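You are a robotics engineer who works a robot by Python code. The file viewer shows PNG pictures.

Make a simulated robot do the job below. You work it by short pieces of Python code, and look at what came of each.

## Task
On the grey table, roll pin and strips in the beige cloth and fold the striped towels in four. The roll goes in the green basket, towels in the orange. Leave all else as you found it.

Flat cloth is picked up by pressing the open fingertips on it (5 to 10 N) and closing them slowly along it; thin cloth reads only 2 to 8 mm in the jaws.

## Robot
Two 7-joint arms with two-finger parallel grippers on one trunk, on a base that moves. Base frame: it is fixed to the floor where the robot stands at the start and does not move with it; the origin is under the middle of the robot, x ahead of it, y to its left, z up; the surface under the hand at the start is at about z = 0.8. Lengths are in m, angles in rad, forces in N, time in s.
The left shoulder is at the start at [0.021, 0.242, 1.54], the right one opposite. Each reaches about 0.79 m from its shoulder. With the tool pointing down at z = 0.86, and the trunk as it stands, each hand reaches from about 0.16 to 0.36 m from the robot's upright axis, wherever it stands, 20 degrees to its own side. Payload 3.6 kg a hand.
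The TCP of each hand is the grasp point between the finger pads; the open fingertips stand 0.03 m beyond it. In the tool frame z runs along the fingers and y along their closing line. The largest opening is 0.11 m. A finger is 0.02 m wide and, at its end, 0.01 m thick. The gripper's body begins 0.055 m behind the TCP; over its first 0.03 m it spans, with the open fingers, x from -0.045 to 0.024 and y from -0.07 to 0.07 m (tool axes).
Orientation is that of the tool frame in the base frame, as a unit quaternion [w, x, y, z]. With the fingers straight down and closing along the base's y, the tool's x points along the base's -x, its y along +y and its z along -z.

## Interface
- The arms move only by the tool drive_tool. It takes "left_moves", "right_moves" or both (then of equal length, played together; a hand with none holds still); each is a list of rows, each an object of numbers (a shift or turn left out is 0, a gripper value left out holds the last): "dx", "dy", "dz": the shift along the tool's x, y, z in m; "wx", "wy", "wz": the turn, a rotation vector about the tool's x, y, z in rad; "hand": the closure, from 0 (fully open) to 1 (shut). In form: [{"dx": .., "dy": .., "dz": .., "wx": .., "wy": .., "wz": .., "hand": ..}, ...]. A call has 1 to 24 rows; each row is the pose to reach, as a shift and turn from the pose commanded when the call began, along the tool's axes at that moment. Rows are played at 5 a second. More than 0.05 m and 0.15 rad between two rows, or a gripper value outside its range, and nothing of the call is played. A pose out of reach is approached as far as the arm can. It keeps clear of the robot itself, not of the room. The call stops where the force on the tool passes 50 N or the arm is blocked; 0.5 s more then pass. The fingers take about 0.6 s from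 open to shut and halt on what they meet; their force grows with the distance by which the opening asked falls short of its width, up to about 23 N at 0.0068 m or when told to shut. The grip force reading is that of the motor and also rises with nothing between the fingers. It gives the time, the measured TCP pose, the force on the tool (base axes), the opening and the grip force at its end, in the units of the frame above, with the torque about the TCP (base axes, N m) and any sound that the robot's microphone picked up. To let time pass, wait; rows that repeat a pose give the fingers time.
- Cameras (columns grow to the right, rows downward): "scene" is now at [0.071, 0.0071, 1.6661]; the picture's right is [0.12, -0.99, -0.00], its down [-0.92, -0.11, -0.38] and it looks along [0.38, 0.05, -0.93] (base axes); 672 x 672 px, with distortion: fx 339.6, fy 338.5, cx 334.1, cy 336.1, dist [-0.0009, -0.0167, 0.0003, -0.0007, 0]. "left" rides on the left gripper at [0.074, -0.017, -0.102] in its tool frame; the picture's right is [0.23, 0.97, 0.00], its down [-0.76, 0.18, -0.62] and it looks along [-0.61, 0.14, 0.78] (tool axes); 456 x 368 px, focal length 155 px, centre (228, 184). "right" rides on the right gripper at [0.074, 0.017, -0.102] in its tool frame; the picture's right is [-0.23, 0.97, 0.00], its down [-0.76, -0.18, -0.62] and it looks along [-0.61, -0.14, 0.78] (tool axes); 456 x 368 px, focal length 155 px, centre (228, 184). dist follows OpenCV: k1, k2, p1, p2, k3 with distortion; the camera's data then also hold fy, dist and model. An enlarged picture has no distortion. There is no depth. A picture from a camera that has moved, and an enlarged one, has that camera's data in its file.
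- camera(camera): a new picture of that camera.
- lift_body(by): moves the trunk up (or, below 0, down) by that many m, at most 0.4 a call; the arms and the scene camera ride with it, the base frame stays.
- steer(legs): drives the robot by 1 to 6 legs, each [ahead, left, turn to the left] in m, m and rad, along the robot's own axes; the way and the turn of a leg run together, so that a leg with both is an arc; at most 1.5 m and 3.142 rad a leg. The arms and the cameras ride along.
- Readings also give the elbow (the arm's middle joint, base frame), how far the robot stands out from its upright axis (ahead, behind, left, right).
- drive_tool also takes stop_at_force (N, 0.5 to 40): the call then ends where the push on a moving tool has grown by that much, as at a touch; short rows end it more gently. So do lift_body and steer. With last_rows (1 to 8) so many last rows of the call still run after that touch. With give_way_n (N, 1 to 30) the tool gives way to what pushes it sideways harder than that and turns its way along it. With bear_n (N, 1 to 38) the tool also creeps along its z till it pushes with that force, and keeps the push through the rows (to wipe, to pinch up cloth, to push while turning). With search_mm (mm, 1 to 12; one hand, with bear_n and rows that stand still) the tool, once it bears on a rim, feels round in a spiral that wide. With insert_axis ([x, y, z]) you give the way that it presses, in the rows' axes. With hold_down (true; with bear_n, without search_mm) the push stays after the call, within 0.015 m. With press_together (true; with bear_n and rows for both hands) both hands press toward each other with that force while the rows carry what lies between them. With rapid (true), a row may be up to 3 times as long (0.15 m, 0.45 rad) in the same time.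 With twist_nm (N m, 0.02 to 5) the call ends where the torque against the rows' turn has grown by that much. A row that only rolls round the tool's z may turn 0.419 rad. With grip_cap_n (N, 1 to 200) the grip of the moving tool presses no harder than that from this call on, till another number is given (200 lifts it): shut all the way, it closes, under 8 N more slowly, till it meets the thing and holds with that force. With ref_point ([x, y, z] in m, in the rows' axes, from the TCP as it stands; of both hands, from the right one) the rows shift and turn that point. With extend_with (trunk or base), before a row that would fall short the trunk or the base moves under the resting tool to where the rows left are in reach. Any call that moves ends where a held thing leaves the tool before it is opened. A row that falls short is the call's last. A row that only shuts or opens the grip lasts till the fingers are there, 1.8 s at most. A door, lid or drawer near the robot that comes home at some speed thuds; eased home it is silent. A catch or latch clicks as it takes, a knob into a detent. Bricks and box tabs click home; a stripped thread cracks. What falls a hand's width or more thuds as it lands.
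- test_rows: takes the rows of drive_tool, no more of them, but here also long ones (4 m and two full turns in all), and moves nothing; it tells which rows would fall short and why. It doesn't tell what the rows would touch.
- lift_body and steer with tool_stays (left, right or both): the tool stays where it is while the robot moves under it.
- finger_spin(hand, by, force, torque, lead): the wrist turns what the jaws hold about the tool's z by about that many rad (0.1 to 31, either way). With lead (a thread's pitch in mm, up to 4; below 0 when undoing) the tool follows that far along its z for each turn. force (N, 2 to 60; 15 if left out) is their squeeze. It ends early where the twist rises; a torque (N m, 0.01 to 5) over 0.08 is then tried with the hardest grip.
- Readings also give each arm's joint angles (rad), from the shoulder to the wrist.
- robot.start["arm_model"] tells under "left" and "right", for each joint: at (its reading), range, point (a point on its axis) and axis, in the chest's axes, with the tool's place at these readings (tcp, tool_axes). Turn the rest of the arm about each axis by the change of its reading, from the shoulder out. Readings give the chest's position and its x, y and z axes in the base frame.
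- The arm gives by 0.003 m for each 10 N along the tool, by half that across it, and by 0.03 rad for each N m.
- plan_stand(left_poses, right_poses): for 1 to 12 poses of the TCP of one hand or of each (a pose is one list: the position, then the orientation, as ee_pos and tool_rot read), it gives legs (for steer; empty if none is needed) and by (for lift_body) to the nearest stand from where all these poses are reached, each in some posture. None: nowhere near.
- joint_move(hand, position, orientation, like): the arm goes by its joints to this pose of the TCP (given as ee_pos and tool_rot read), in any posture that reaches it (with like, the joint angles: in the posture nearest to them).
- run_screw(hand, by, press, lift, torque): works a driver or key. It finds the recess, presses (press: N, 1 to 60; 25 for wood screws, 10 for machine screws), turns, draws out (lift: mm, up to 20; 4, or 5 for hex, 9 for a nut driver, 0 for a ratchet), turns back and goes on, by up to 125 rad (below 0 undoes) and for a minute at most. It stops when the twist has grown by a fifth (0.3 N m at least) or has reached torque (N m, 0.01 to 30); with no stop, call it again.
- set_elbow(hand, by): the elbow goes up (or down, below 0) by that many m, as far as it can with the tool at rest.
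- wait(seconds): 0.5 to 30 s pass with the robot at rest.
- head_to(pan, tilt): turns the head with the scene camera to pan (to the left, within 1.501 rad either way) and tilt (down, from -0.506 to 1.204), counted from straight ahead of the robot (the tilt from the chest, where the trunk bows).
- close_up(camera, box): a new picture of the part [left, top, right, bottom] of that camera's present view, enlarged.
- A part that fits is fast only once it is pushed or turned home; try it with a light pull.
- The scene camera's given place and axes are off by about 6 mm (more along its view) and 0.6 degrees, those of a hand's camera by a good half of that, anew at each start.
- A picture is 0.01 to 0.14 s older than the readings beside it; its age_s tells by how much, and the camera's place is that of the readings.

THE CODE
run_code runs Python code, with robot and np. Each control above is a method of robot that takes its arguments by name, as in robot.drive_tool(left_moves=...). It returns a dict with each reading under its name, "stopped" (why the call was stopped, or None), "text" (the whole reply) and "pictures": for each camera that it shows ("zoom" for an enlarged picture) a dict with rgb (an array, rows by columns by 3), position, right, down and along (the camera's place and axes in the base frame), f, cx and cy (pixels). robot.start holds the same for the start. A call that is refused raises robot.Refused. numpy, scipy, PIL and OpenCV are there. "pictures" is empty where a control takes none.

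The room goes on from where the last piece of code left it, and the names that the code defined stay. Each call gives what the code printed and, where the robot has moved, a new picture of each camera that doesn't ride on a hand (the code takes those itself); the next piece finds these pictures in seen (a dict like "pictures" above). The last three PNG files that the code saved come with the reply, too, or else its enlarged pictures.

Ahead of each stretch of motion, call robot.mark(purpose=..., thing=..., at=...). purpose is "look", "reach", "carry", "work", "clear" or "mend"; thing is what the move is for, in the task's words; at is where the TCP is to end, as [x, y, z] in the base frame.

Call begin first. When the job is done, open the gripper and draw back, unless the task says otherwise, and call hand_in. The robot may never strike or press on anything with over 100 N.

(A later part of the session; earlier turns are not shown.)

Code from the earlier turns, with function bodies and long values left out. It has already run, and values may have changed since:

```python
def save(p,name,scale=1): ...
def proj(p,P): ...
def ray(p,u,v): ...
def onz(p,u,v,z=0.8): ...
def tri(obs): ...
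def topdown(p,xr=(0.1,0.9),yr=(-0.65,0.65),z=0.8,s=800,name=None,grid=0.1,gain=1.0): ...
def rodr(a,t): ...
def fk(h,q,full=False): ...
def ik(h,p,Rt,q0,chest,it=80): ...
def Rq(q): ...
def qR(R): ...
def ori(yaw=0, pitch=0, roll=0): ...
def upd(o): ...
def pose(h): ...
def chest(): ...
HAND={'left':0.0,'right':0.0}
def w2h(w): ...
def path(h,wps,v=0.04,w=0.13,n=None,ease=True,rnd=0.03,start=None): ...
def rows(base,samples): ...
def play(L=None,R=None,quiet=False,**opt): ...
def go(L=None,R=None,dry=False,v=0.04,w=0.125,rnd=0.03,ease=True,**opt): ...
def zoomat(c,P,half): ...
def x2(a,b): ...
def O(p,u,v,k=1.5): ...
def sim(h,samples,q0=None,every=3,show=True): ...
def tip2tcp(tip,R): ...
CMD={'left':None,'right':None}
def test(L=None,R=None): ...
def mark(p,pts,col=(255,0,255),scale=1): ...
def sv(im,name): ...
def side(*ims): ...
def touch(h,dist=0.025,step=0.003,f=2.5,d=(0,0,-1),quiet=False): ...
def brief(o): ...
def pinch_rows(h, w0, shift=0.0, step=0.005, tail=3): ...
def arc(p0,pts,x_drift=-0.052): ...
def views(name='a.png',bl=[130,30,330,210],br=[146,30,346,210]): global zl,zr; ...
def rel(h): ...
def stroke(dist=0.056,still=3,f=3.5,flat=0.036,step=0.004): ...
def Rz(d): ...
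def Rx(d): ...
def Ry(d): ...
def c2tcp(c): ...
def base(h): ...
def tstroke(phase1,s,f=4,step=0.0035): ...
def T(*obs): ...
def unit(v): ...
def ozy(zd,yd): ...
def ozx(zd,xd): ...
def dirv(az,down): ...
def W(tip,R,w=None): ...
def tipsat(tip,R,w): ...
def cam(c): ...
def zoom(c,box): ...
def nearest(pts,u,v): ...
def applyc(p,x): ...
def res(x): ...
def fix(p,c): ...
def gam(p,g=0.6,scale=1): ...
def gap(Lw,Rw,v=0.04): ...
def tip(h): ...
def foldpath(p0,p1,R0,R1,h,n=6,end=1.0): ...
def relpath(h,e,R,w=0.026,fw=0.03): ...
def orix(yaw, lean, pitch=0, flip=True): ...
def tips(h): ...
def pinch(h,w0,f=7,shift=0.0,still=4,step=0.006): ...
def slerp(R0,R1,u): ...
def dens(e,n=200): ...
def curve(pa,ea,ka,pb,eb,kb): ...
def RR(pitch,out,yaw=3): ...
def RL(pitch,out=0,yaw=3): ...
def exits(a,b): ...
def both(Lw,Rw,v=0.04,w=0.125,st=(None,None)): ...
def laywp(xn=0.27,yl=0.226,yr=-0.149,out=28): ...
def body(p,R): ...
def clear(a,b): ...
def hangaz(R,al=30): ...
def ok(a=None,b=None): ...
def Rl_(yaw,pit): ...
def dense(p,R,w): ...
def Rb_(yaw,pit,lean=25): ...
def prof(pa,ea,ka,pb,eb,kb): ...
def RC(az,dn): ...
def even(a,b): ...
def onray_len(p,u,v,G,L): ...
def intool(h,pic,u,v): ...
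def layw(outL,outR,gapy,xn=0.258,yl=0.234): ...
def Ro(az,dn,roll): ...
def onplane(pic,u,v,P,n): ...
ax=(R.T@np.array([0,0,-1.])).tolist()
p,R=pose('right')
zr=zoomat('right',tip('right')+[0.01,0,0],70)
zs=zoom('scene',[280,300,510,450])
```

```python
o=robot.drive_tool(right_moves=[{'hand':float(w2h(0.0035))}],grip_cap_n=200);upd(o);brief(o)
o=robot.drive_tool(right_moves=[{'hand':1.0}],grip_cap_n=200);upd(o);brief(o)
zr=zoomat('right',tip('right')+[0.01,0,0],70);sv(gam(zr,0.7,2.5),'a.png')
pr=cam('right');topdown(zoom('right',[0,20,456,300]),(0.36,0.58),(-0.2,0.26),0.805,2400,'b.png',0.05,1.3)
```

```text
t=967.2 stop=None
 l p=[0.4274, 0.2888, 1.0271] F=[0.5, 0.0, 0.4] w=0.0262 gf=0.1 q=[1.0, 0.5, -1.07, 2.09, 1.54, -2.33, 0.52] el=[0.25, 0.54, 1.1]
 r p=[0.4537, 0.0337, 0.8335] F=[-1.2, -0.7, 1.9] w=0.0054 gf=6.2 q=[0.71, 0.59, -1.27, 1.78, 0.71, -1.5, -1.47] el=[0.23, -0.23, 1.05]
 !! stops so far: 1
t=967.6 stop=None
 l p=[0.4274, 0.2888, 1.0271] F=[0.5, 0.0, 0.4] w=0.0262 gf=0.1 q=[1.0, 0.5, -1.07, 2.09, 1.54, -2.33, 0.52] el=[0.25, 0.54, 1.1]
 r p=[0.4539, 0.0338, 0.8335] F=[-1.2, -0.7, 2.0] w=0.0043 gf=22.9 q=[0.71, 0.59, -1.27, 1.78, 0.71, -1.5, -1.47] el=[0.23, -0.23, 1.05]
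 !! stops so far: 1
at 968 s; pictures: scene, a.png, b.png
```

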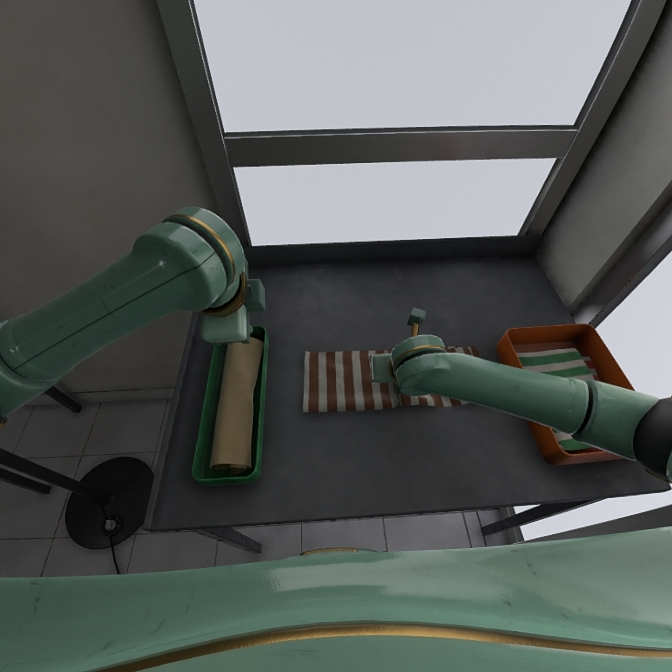

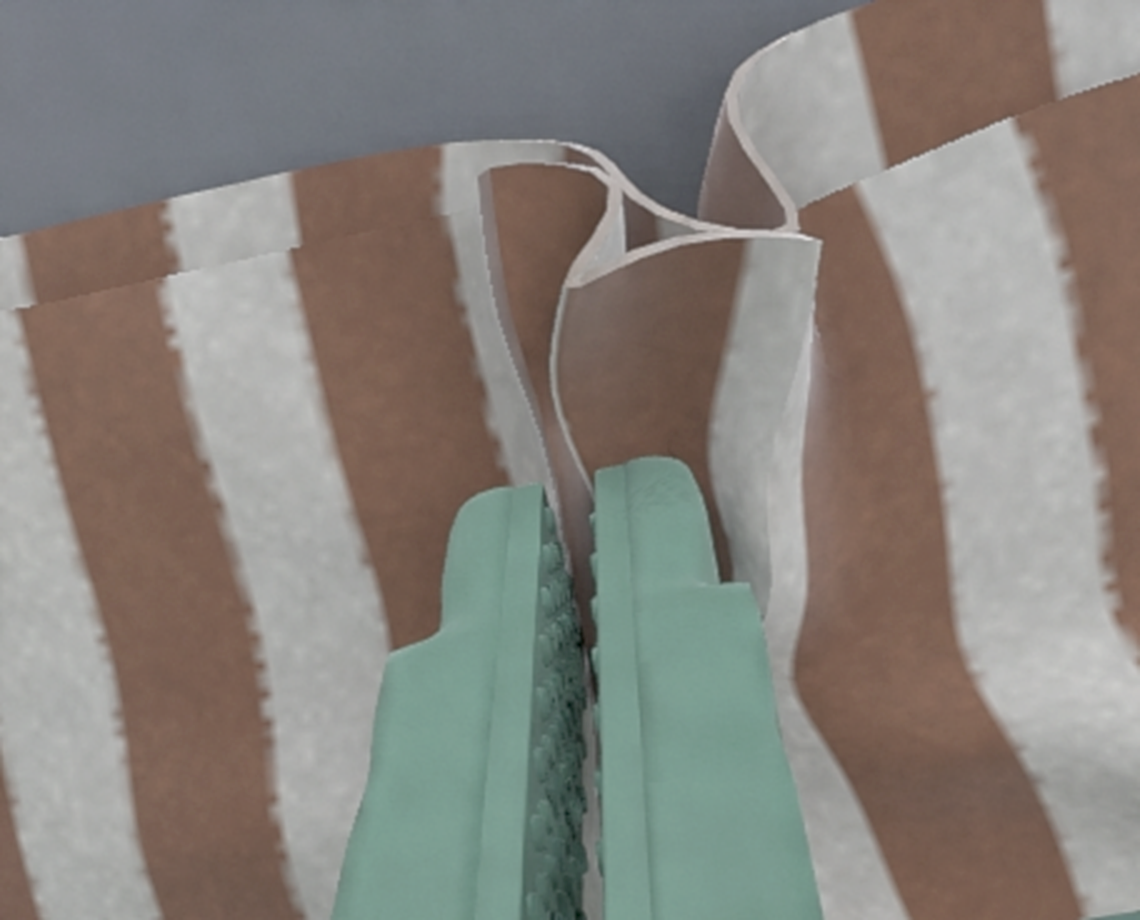

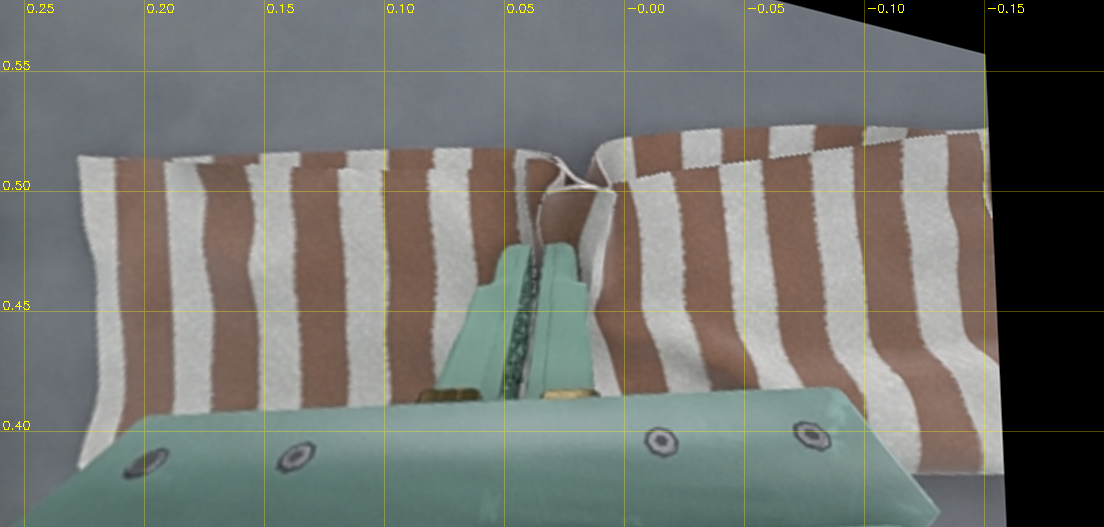

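```python
p,R=pose('right');HAND['right']=1.0;CMD['right']=None
b=path('right',[W(tip('right')+[0.004,0,0.065],R)],0.018,0.1,start=(p,R,1.0))
robot.mark(purpose="mend",thing="brown striped towel",at=[float(x) for x in b[-1][0]])
o=play(None,b)
zr=zoomat('right',tip('right')+[0.02,0,-0.02],110);sv(gam(zr,0.7,2.5),'a.png')
zs=zoom('scene',[280,280,510,450]);sv(gam(zs,0.7,1.4),'b.png')
```

```text
t=969.0 stop=None
 l p=[0.4276, 0.2888, 1.027] F=[0.6, 0.0, 0.5] w=0.0262 gf=0.0 q=[1.0, 0.5, -1.07, 2.09, 1.54, -2.33, 0.52] el=[0.25, 0.54, 1.1]
 r p=[0.4574, 0.0323, 0.8963] F=[-1.1, -0.7, 0.2] w=0.0043 gf=22.9 q=[0.78, 0.63, -1.2, 1.94, 0.89, -1.7, -1.42] el=[0.24, -0.24, 1.07]
 !! stops so far: 1
at 969 s; pictures: scene, a.png, b.png
```

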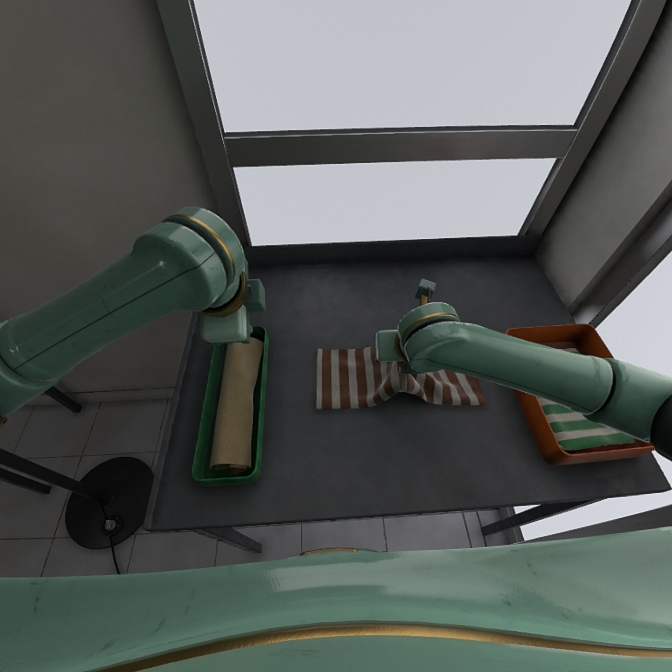

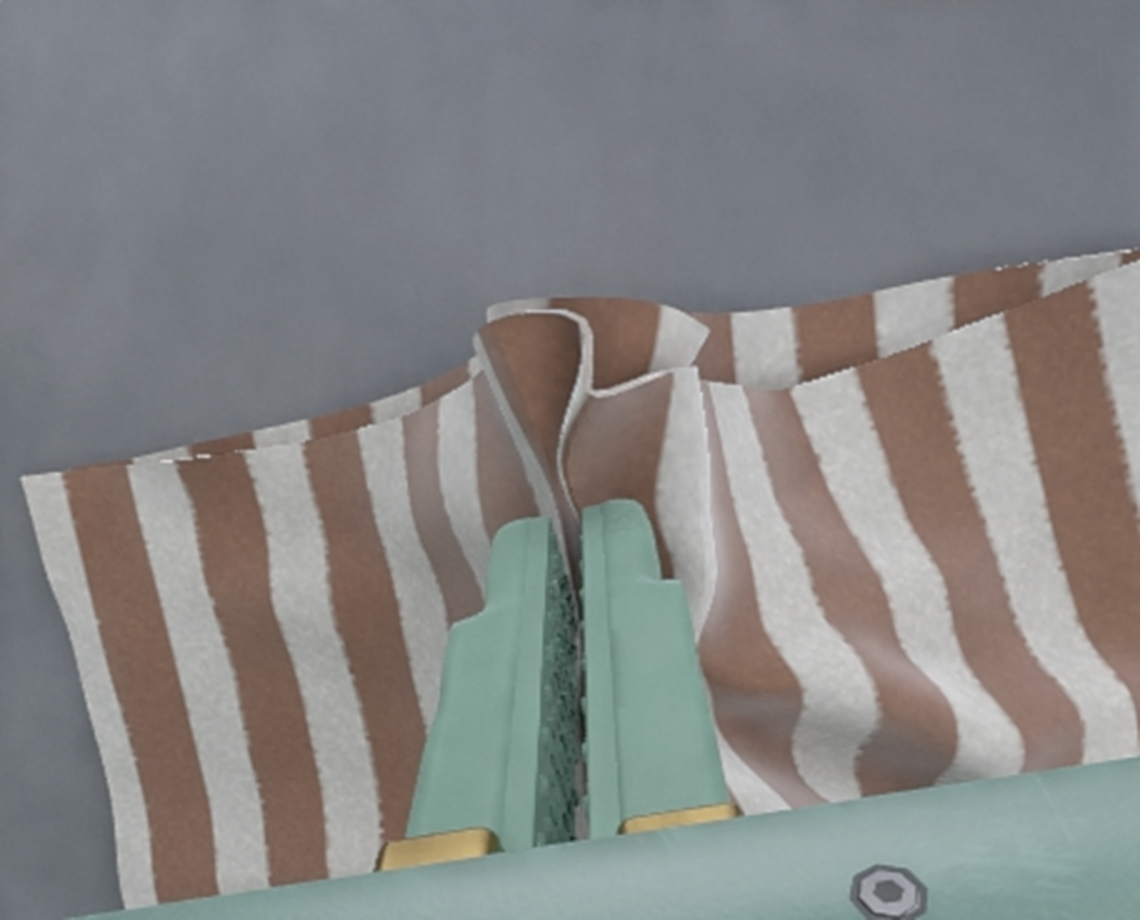

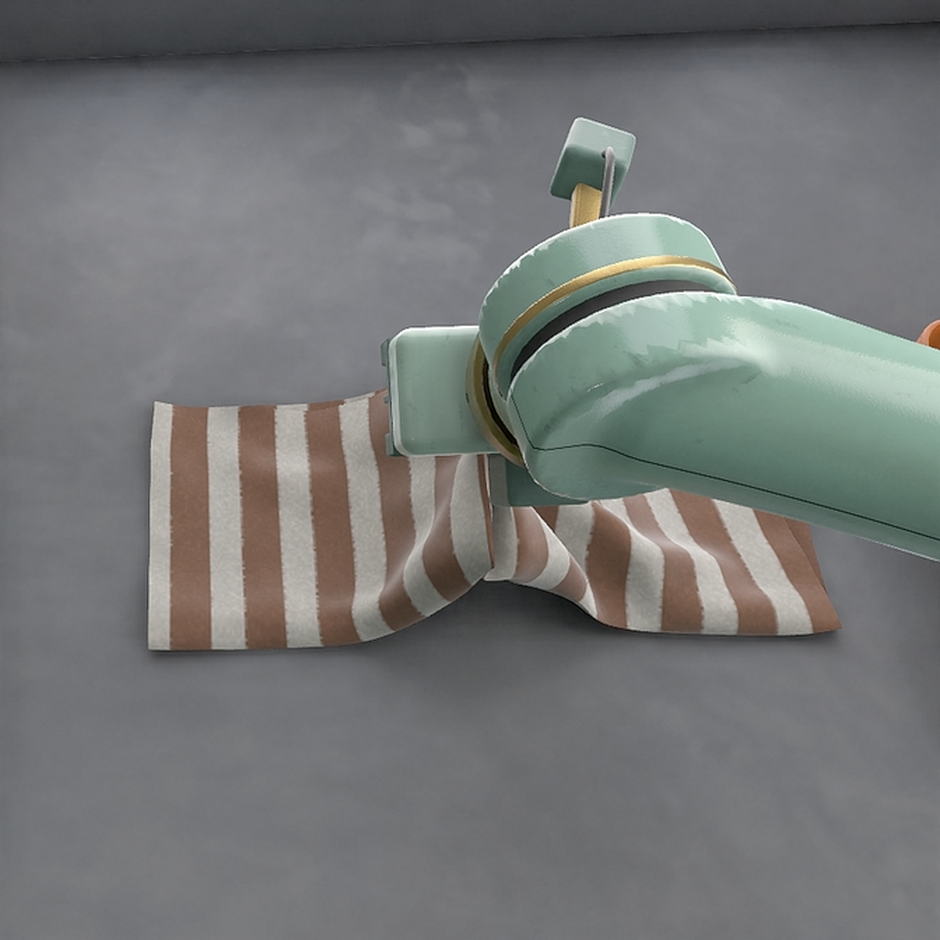

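```python
p,R=base('right');Rk2=Rl_(-86,30)
b=path('right',[W([0.485,0.03,0.98],R),W([0.50,0.018,1.06],slerp(R,Rk2,0.2)),W([0.545,-0.15,1.08],slerp(R,Rk2,0.62)),W([0.587,-0.293,1.07],Rk2)],0.028,0.095)
t=ok(None,b);print(len(b),t)
if 'every row' in t:
    robot.mark(purpose="mend",thing="brown striped towel",at=[float(x) for x in b[-1][0]])
    o=play(None,b);upd(robot.wait(seconds=1))
    zr=zoomat('right',np.array([0.59,-0.32,0.97]),75);sv(gam(zr,0.6,2.5),'b.png')
    zs=zoom('scene',[480,190,640,350]);sv(gam(zs,0.6,1.5),'a.png')
```

```text
25 every row is in reach
t=975.1 stop=None
 l p=[0.4275, 0.2886, 1.027] F=[0.5, -0.4, 0.4] w=0.0262 gf=0.1 q=[0.99, 0.5, -1.07, 2.09, 1.53, -2.33, 0.52] el=[0.25, 0.54, 1.1]
 r p=[0.5733, -0.2772, 1.0922] F=[-0.7, -0.6, 0.4] w=0.0038 gf=22.4 q=[1.02, 0.97, -0.81, 1.69, 1.18, -2.03, -0.34] el=[0.24, -0.32, 1.17]
 !! stops so far: 1
at 976 s; pictures: scene, b.png, a.png
```

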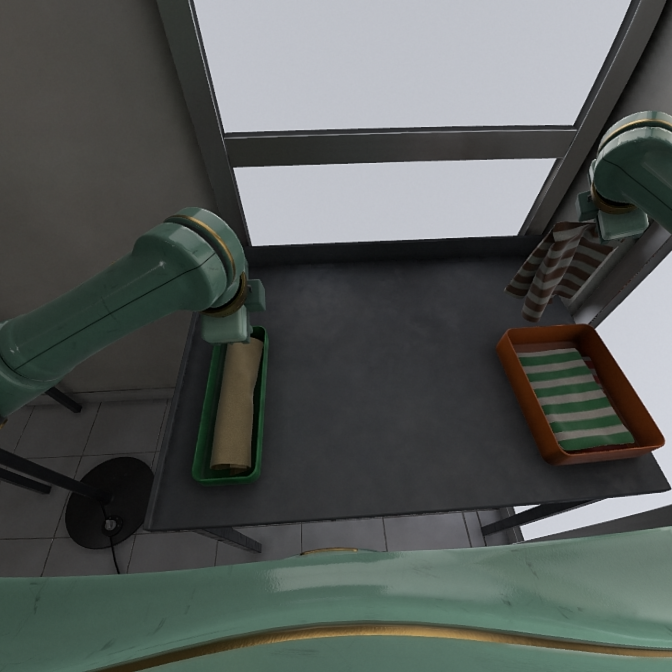

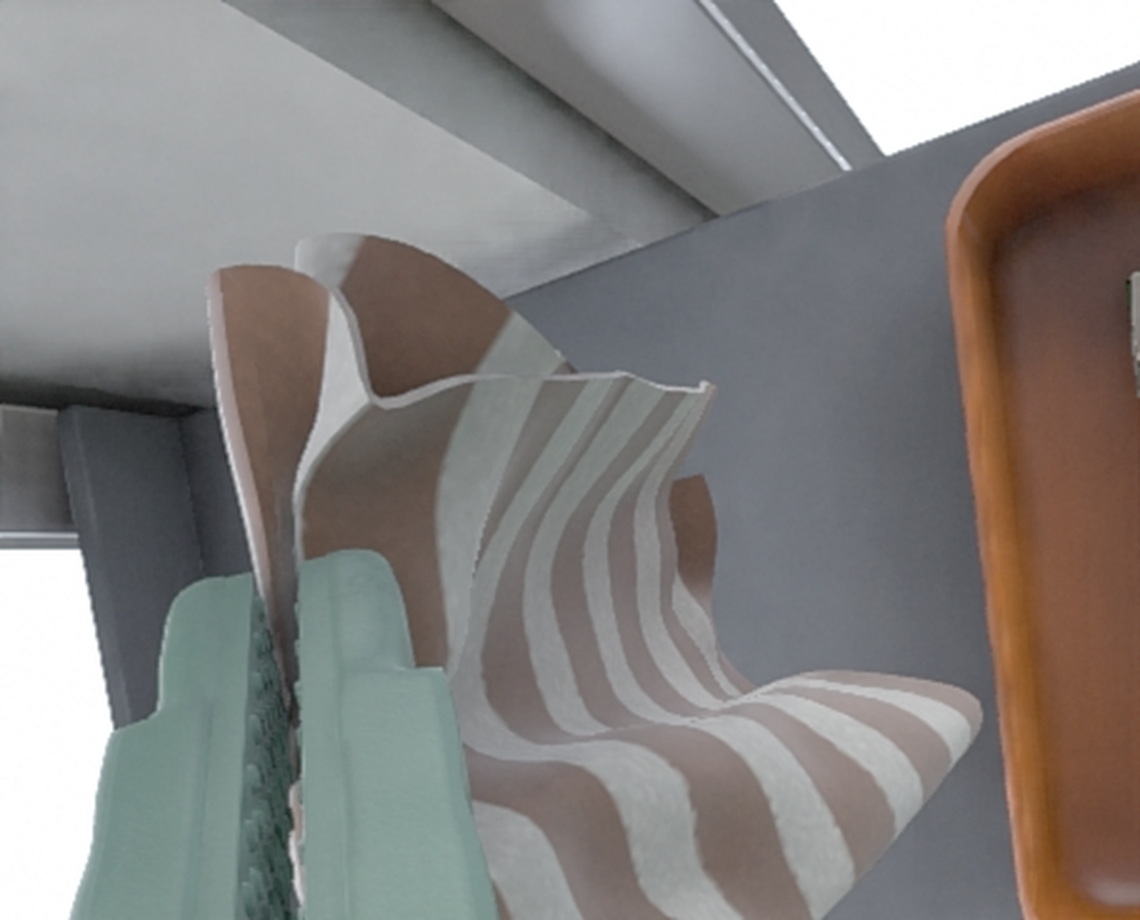

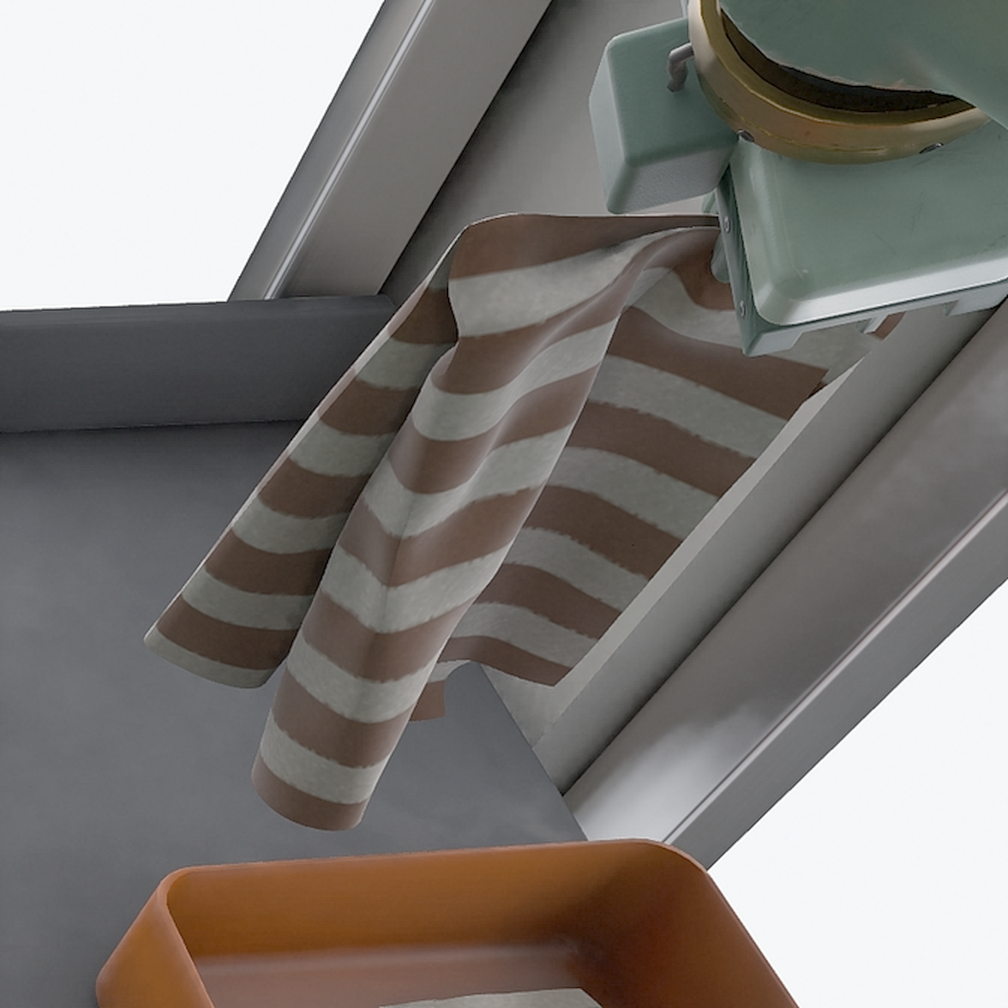

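```python
def bodyd(p,R,w=0.03):
    pts=[]
    for z in np.arange(-0.055,0.031,0.01): pts+=[(x,s*y,z) for x in(-0.01,0,0.01) for s in(-1,1) for y in(w/2,w/2+(0.01 if z>0 else 0.016))]
    for z in np.arange(-0.125,-0.054,0.01): pts+=[(x,y,z) for x in(-0.024,0,0.024) for y in np.arange(-0.07,0.071,0.01)]
    for z in np.arange(-0.115,-0.064,0.01): pts+=[(x,y,z) for x in(-0.06,-0.045,-0.03) for y in np.arange(-0.02,0.021,0.01)]
    pts+=[(x,y,z) for x in(0.06,0.09) for y in(-0.03,0,0.03) for z in(-0.09,-0.125)]
    for z in np.arange(-0.25,-0.12,0.015): pts+=[(0.045*np.cos(t),0.045*np.sin(t),z) for t in np.arange(0,6.28,0.4)]
    return p+np.array(pts)@R.T
from scipy.spatial import cKDTree
def cl2(A,B): return cKDTree(A).query(B)[0].min()
G=np.array([0.47,0.0,1.12])
for lam in (30,20,10):
  for dn in (-15,-5,5,15):
    Rr=orix(-90,lam,0);Rl=RC(-90,dn)
    tl=G+[0,0.03,0.005]
    wl,wr=W(tl,Rl),W(G,Rr)
    print(lam,dn,round(cl2(bodyd(*wl[:2])[100:],bodyd(*wr[:2],0.004)),3),round(cl2(bodyd(*wl[:2]),bodyd(*wr[:2],0.004)),3))
print(np.round(T((zs,465,230,1.5),(zs,465,230,1.5)),3) if False else '')
print([np.round(x,3) for x in onray_len(zs,465/1.5,230/1.5,tip('right'),0.093)],tip('right'))
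```

```text
30 -15 0.019 0.017
30 -5 0.019 0.015
30 5 0.007 0.007
30 15 0.003 0.003
20 -15 0.022 0.021
20 -5 0.022 0.019
20 5 0.021 0.017
20 15 0.011 0.011
10 -15 0.024 0.024
10 -5 0.024 0.023
10 5 0.024 0.021
10 15 0.024 0.02

[array([ 0.576, -0.201,  1.079]), array([ 0.661, -0.266,  1.018])] [ 0.5881 -0.2924  1.0702]
at 976 s; pictures: none, as the robot has not moved
```

```python
Rr=orix(-90,13,0);G=np.array([0.47,-0.01,1.12])
a,b=both([W([0.47,0.165,1.145],RC(-90,10),0.028)],[W([0.54,-0.18,1.11],slerp(base('right')[1],Rr,0.45)),W(G,Rr)],v=0.028,w=0.1)
t=ok(a,b);print(len(a),t,clear(a,b).min());q,er=sim('right',b,every=8);q,el=sim('left',a,every=8)
a2=path('left',[W([0.47,0.025,1.125],RC(-90,10))],0.02,0.1,start=a[-1]);print(ok(a+a2,b+[b[-1]]*len(a2)))
if 'every row' in t:
    robot.mark(purpose="mend",thing="brown striped towel",at=[float(x) for x in b[-1][0]])
    o=play(a,b);upd(robot.wait(seconds=1.5))
    zs=zoomat('scene',G+[0,0.02,-0.07],85);sv(gam(zs,0.6,1.5),'a.png')
    zl=zoomat('left',G+[0,0.07,-0.03],80);sv(gam(zl,0.55,2.5),'b.png')
```

```text
17 every row is in reach 0.1
r 0 [ 0.57  -0.268  1.096] el [ 0.24 -0.32  1.17] q [ 1.04  0.96 -0.81  1.7   1.23 -2.09 -0.31] err 0.0000
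r 8 [ 0.518 -0.131  1.139] el [ 0.3  -0.28  1.23] q [ 1.45  0.81 -1.15  1.77  2.21 -2.7   0.43] err 0.0000
r 16 [ 0.47  -0.003  1.149] el [ 0.34 -0.21  1.28] q [ 1.67  0.57 -1.39  1.7   2.58 -2.59  0.66] err 0.0001
l 0 [0.429 0.285 1.031] el [0.25 0.54 1.1 ] q [ 0.98  0.5  -1.03  2.09  1.53 -2.28  0.47] err 0.0000
l 8 [0.451 0.237 1.094] el [0.23 0.53 1.07] q [ 0.83  0.44 -0.59  1.92  1.79 -1.78 -0.07] err 0.0000
l 16 [0.47  0.195 1.15 ] el [0.23 0.47 1.05] q [ 0.76  0.22 -0.38  1.62  2.17 -1.61 -0.43] err 0.0001
every row is in reach
t=980.1 stop=None
 l p=[0.4701, 0.1942, 1.1496] F=[0.1, -0.2, 0.4] w=0.0262 gf=0.1 q=[0.76, 0.22, -0.38, 1.62, 2.17, -1.6, -0.43] el=[0.23, 0.47, 1.04]
 r p=[0.4709, -0.0032, 1.1504] F=[-0.3, -0.3, -0.4] w=0.0038 gf=23.2 q=[1.8, 0.58, -1.55, 1.7, 2.51, -2.37, 0.49] el=[0.34, -0.22, 1.31]
 !! stops so far: 1
at 982 s; pictures: scene, a.png, b.png
```

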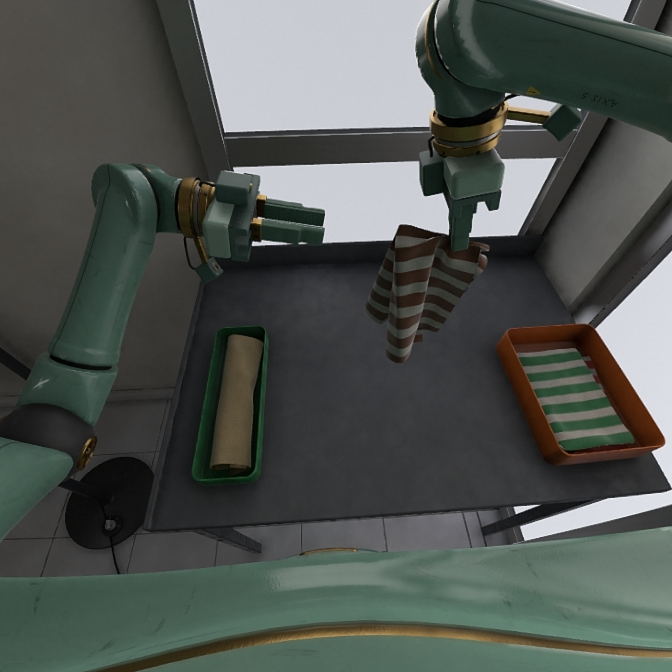

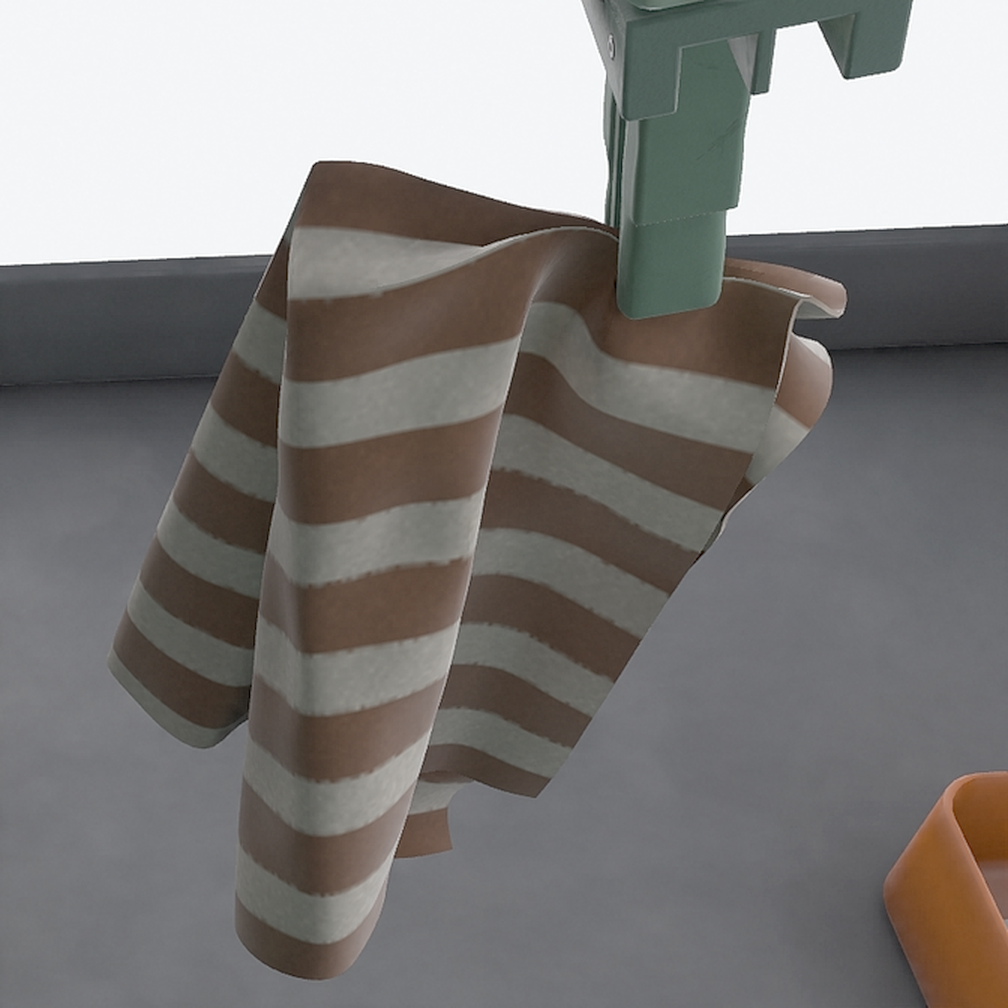

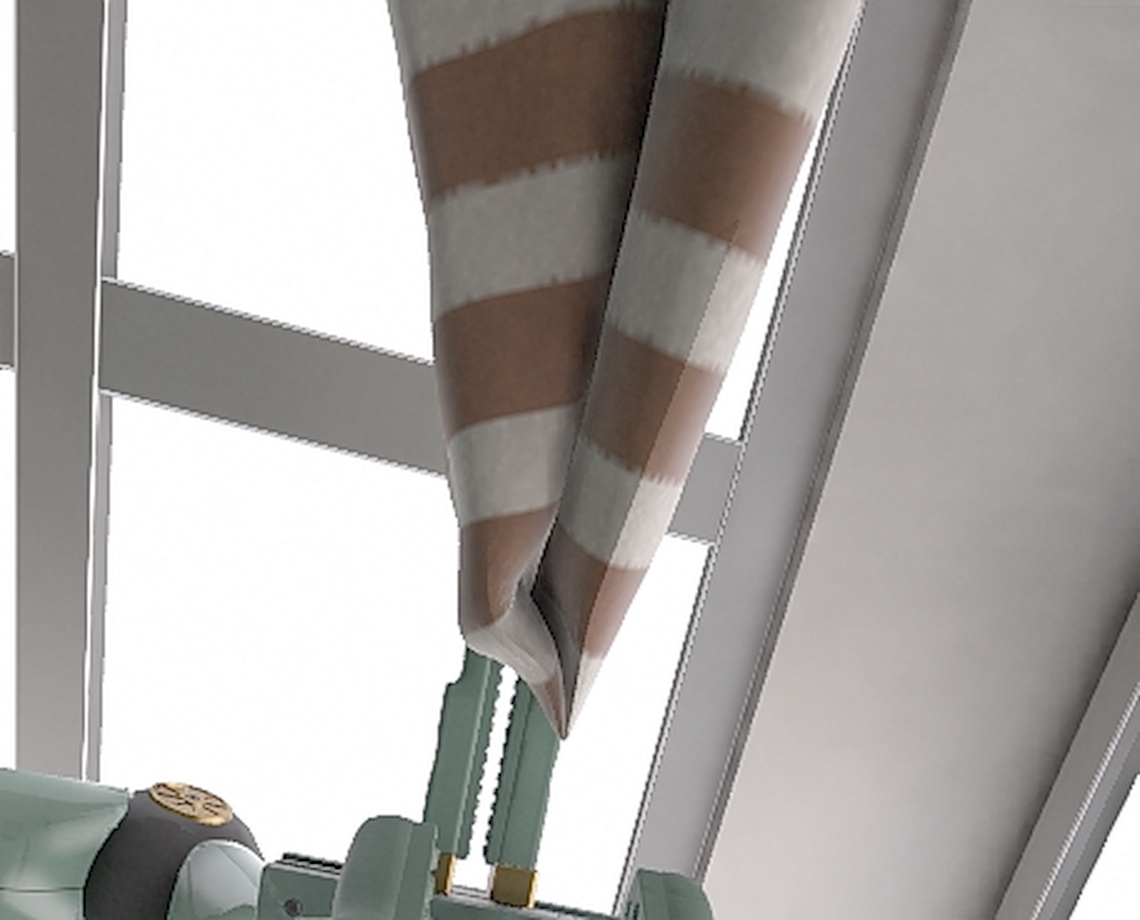

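```python
Re=orix(90,30,0)
b=path('right',[W([0.485,-0.02,1.135],orix(-30,22,0)),W([0.50,0.01,1.15],orix(35,30,0)),W([0.50,0.045,1.15],Re)],0.028,0.11,rnd=0.02);n=len(b)
a=path('left',[W([0.48,0.23,1.07],RC(-85,10)),W([0.485,0.235,0.985],RC(-82,12),0.026)],0.028,0.1);a+=[a[-1]]*(n-len(a))
t=ok(a[:20],b[:20]);print(n,t,clear(a,b).min());q,er=sim('right',b,every=8)
if 'every row' in t:
    robot.mark(purpose="mend",thing="brown striped towel",at=[float(x) for x in b[-1][0]])
    o=play(a,b);upd(robot.wait(seconds=2))
    Pc=np.array([0.495,0.09,0.99])
    zs=zoomat('scene',Pc,60);zl=zoomat('left',Pc,45)
    sv(gam(zs,0.6,1.5),'a.png');sv(gam(zl,0.55,2.5),'b.png')
```

```text
34 every row is in reach 0.119
r 0 [ 0.471 -0.004  1.151] el [ 0.34 -0.22  1.31] q [ 1.79  0.58 -1.54  1.71  2.49 -2.38  0.46] err 0.0001
r 8 [ 0.474 -0.012  1.16 ] el [ 0.33 -0.23  1.27] q [ 1.63  0.64 -1.31  1.9   2.34 -2.57 -0.09] err 0.0000
r 16 [ 0.481 -0.007  1.169] el [ 0.31 -0.23  1.17] q [ 1.2   0.6  -0.74  2.06  2.14 -2.71 -0.94] err 0.0000
r 24 [0.491 0.009 1.176] el [ 0.31 -0.18  1.11] q [ 0.98  0.38 -0.3   1.96  2.26 -2.83 -1.85] err 0.0000
r 32 [0.5   0.029 1.176] el [ 0.32 -0.17  1.13] q [ 1.09  0.35 -0.35  1.66  2.54 -2.84 -2.46] err 0.0002
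r 33 [0.5   0.03  1.176] el [ 0.33 -0.17  1.13] q [ 1.1   0.35 -0.36  1.64  2.56 -2.84 -2.49] err 0.0001
t=989.3 stop=None
 l p=[0.4813, 0.264, 0.9912] F=[0.2, -0.3, 0.6] w=0.0262 gf=0.1 q=[0.51, 0.25, -0.24, 1.4, 2.12, -1.63, -0.83] el=[0.17, 0.47, 1.0]
 r p=[0.5, 0.0301, 1.1758] F=[-0.5, -1.0, -0.9] w=0.0038 gf=22.8 q=[1.16, 0.48, -0.52, 1.64, 2.39, -2.47, -2.77] el=[0.32, -0.2, 1.16]
 !! stops so far: 1
at 991 s; pictures: scene, a.png, b.png
```

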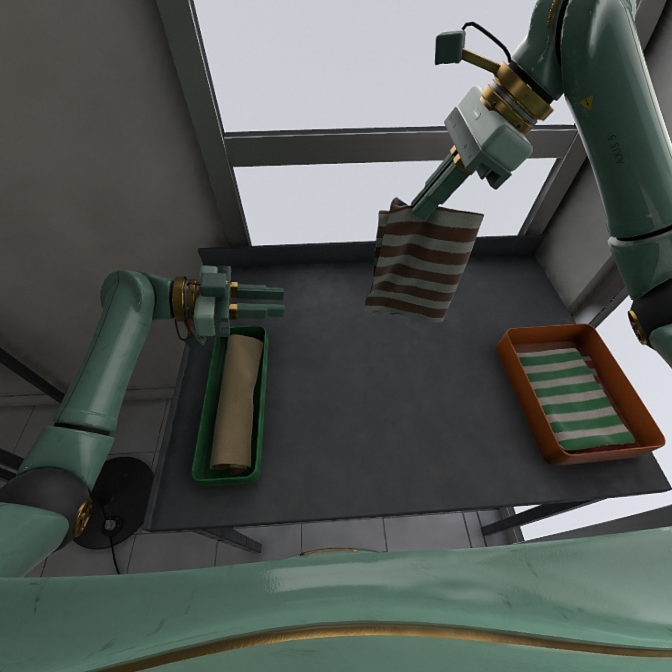

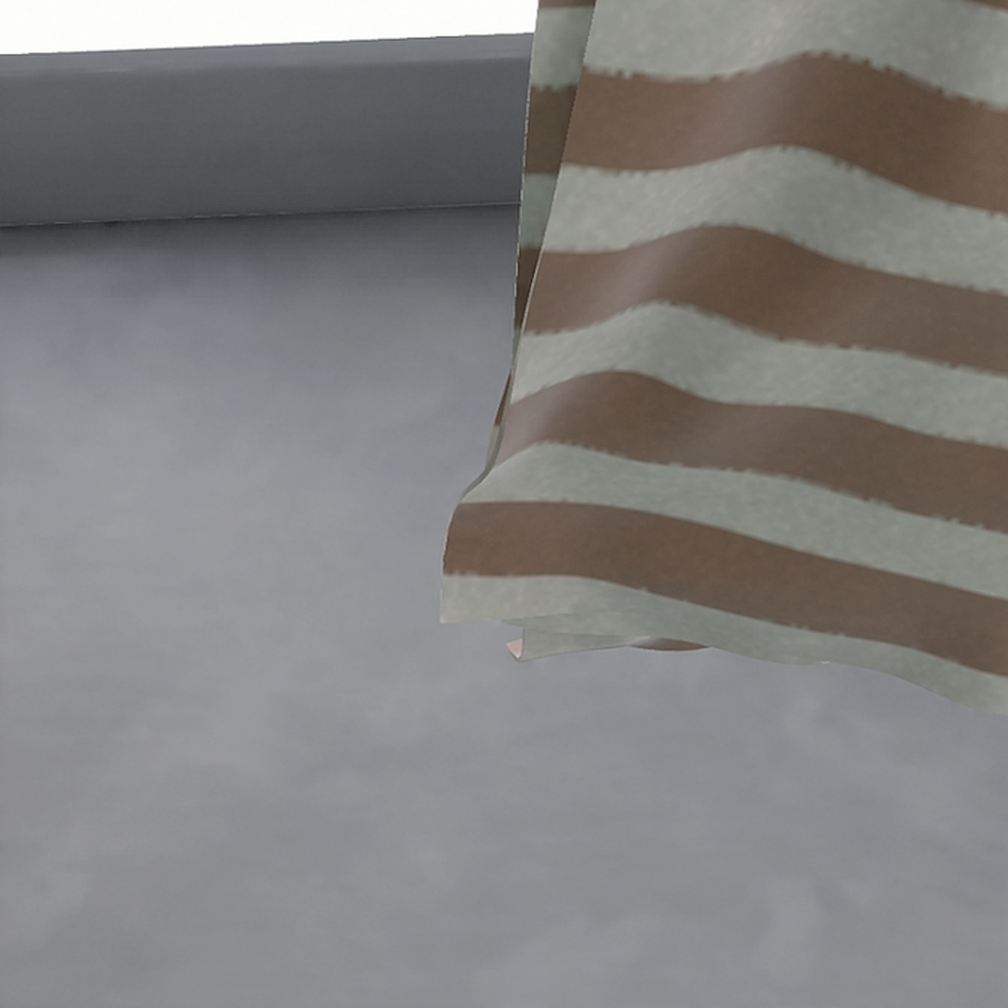

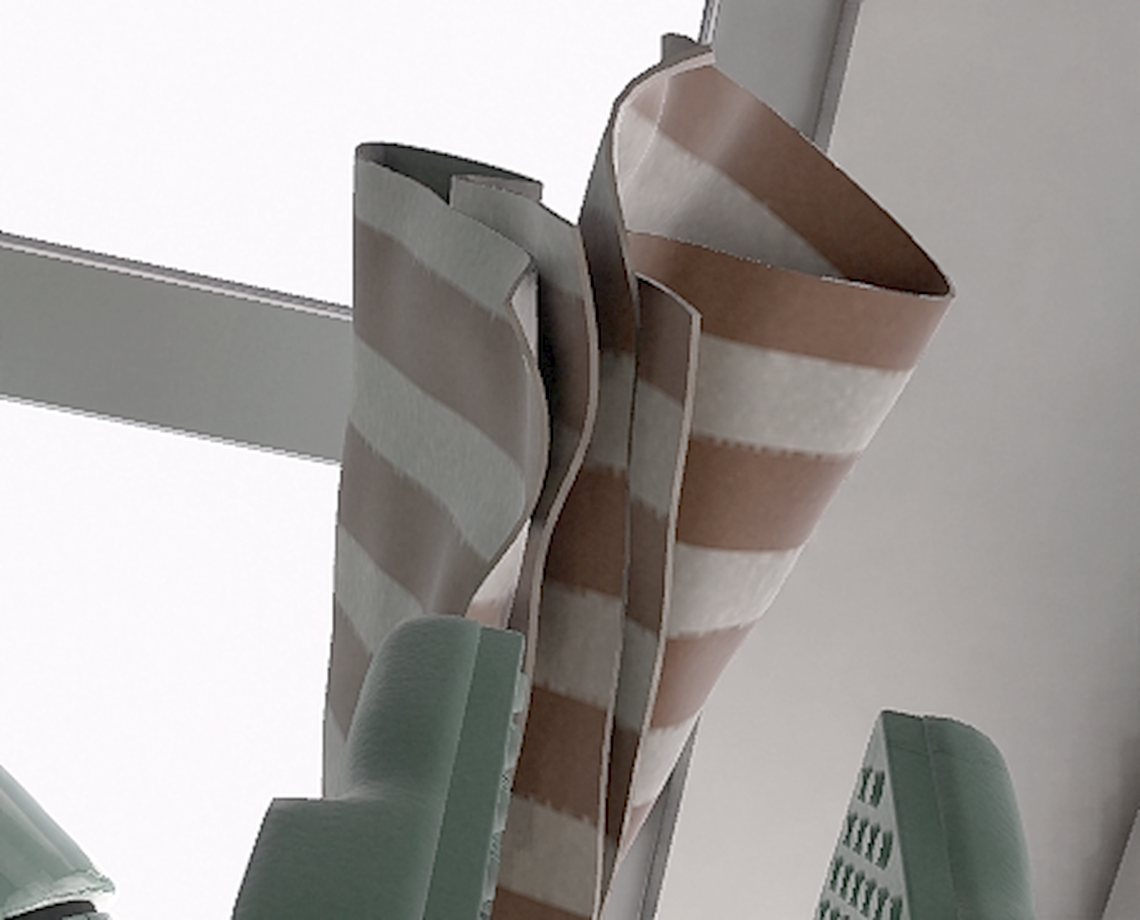

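```python
C=T((zs,441,622,1.5),(zl,510,300,2.5));b1=T((zs,443,575,1.5),(zl,537,365,2.5));b2=T((zs,458,503,1.5),(zl,535,505,2.5))
e=curve(zs,[(500,618),(570,612),(640,620),(720,648)],1.5,zl,np.array([(510,300),(535,265),(490,232),(445,203),(385,165),(360,155)]),2.5)
print('inner');Ci=T((zs,507,645,1.5),(zl,578,227,2.5));T((zs,520,660,1.5),(zl,578,227,2.5));T((zs,640,645,1.5),(zl,455,178,2.5))
for nm,uv in [('inner b1',(592,300)),('inner b2',(590,430)),('far inner edge',(635,290)),('far outer corner',(695,318))]:
    r_=ray(zl,uv[0]/2.5,uv[1]/2.5);d=r_[1] if isinstance(r_,tuple) else r_
    print(nm,[np.round(zl['position']+d*(y-zl['position'][1])/d[1],3).tolist() for y in (0.10,0.08)])
```

```text
[0.4815 0.1013 0.9694] [0.0001 0.0001]
[0.4868 0.1012 0.977 ] [0.0005 0.0005]
[0.49   0.0996 0.9954] [0.0002 0.0002]
[0.484 0.089 0.968] 0.0 21
[0.487 0.075 0.967] 0.0 36
[0.485 0.06  0.967] 0.0 57
[0.479 0.044 0.965] 0.0 101
inner
[0.4884 0.0868 0.9582] [0.0026 0.0026]
[0.4874 0.0843 0.9573] [0.0043 0.0043]
[0.4781 0.06   0.9613] [0.0037 0.0037]
inner b1 [[0.492, 0.1, 0.967], [0.495, 0.08, 0.969]]
inner b2 [[0.495, 0.1, 0.984], [0.499, 0.08, 0.987]]
far inner edge [[0.498, 0.1, 0.965], [0.501, 0.08, 0.967]]
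far outer corner [[0.506, 0.1, 0.967], [0.51, 0.08, 0.969]]
at 991 s; pictures: none, as the robot has not moved
```

```python
Rg=RC(-90,7);d=Rg[:,2];tg=np.array([0.474,0.0775,0.9772]);e0=np.array([0.485,0.0775,0.9772])
a=path('left',[W(e0-0.045*d,Rg,0.018)],0.025,0.08)
a+=path('left',[W(e0-0.0145*d,Rg),W(tg-0.012*d,Rg),W(tg,Rg)],0.008,0.08,rnd=0.002,start=a[-1],ease=False)
t=ok(a);print(len(a),t)
if 'every row' in t:
    robot.mark(purpose="mend",thing="brown striped towel",at=[float(x) for x in a[-1][0]])
    o=play(a);upd(robot.wait(seconds=0.8))
    zs2=zoomat('scene',tg,40);zl2=zoomat('left',tg,60)
    sv(gam(zs2,0.6,1.5),'a.png');sv(gam(zl2,0.55,2.5),'b.png')
```

```text
13 every row is in reach
t=994.4 stop=None
 l p=[0.4741, 0.1072, 0.9803] F=[0.2, -0.8, 0.5] w=0.0173 gf=0.1 q=[0.58, -0.07, -0.35, 1.18, 1.97, -1.54, -0.98] el=[0.19, 0.38, 1.01]
 r p=[0.4996, 0.0305, 1.1762] F=[-0.6, -0.9, -0.7] w=0.0038 gf=23.5 q=[1.16, 0.48, -0.52, 1.64, 2.39, -2.47, -2.76] el=[0.32, -0.2, 1.16]
 !! stops so far: 1
at 995 s; pictures: scene, a.png, b.png
```

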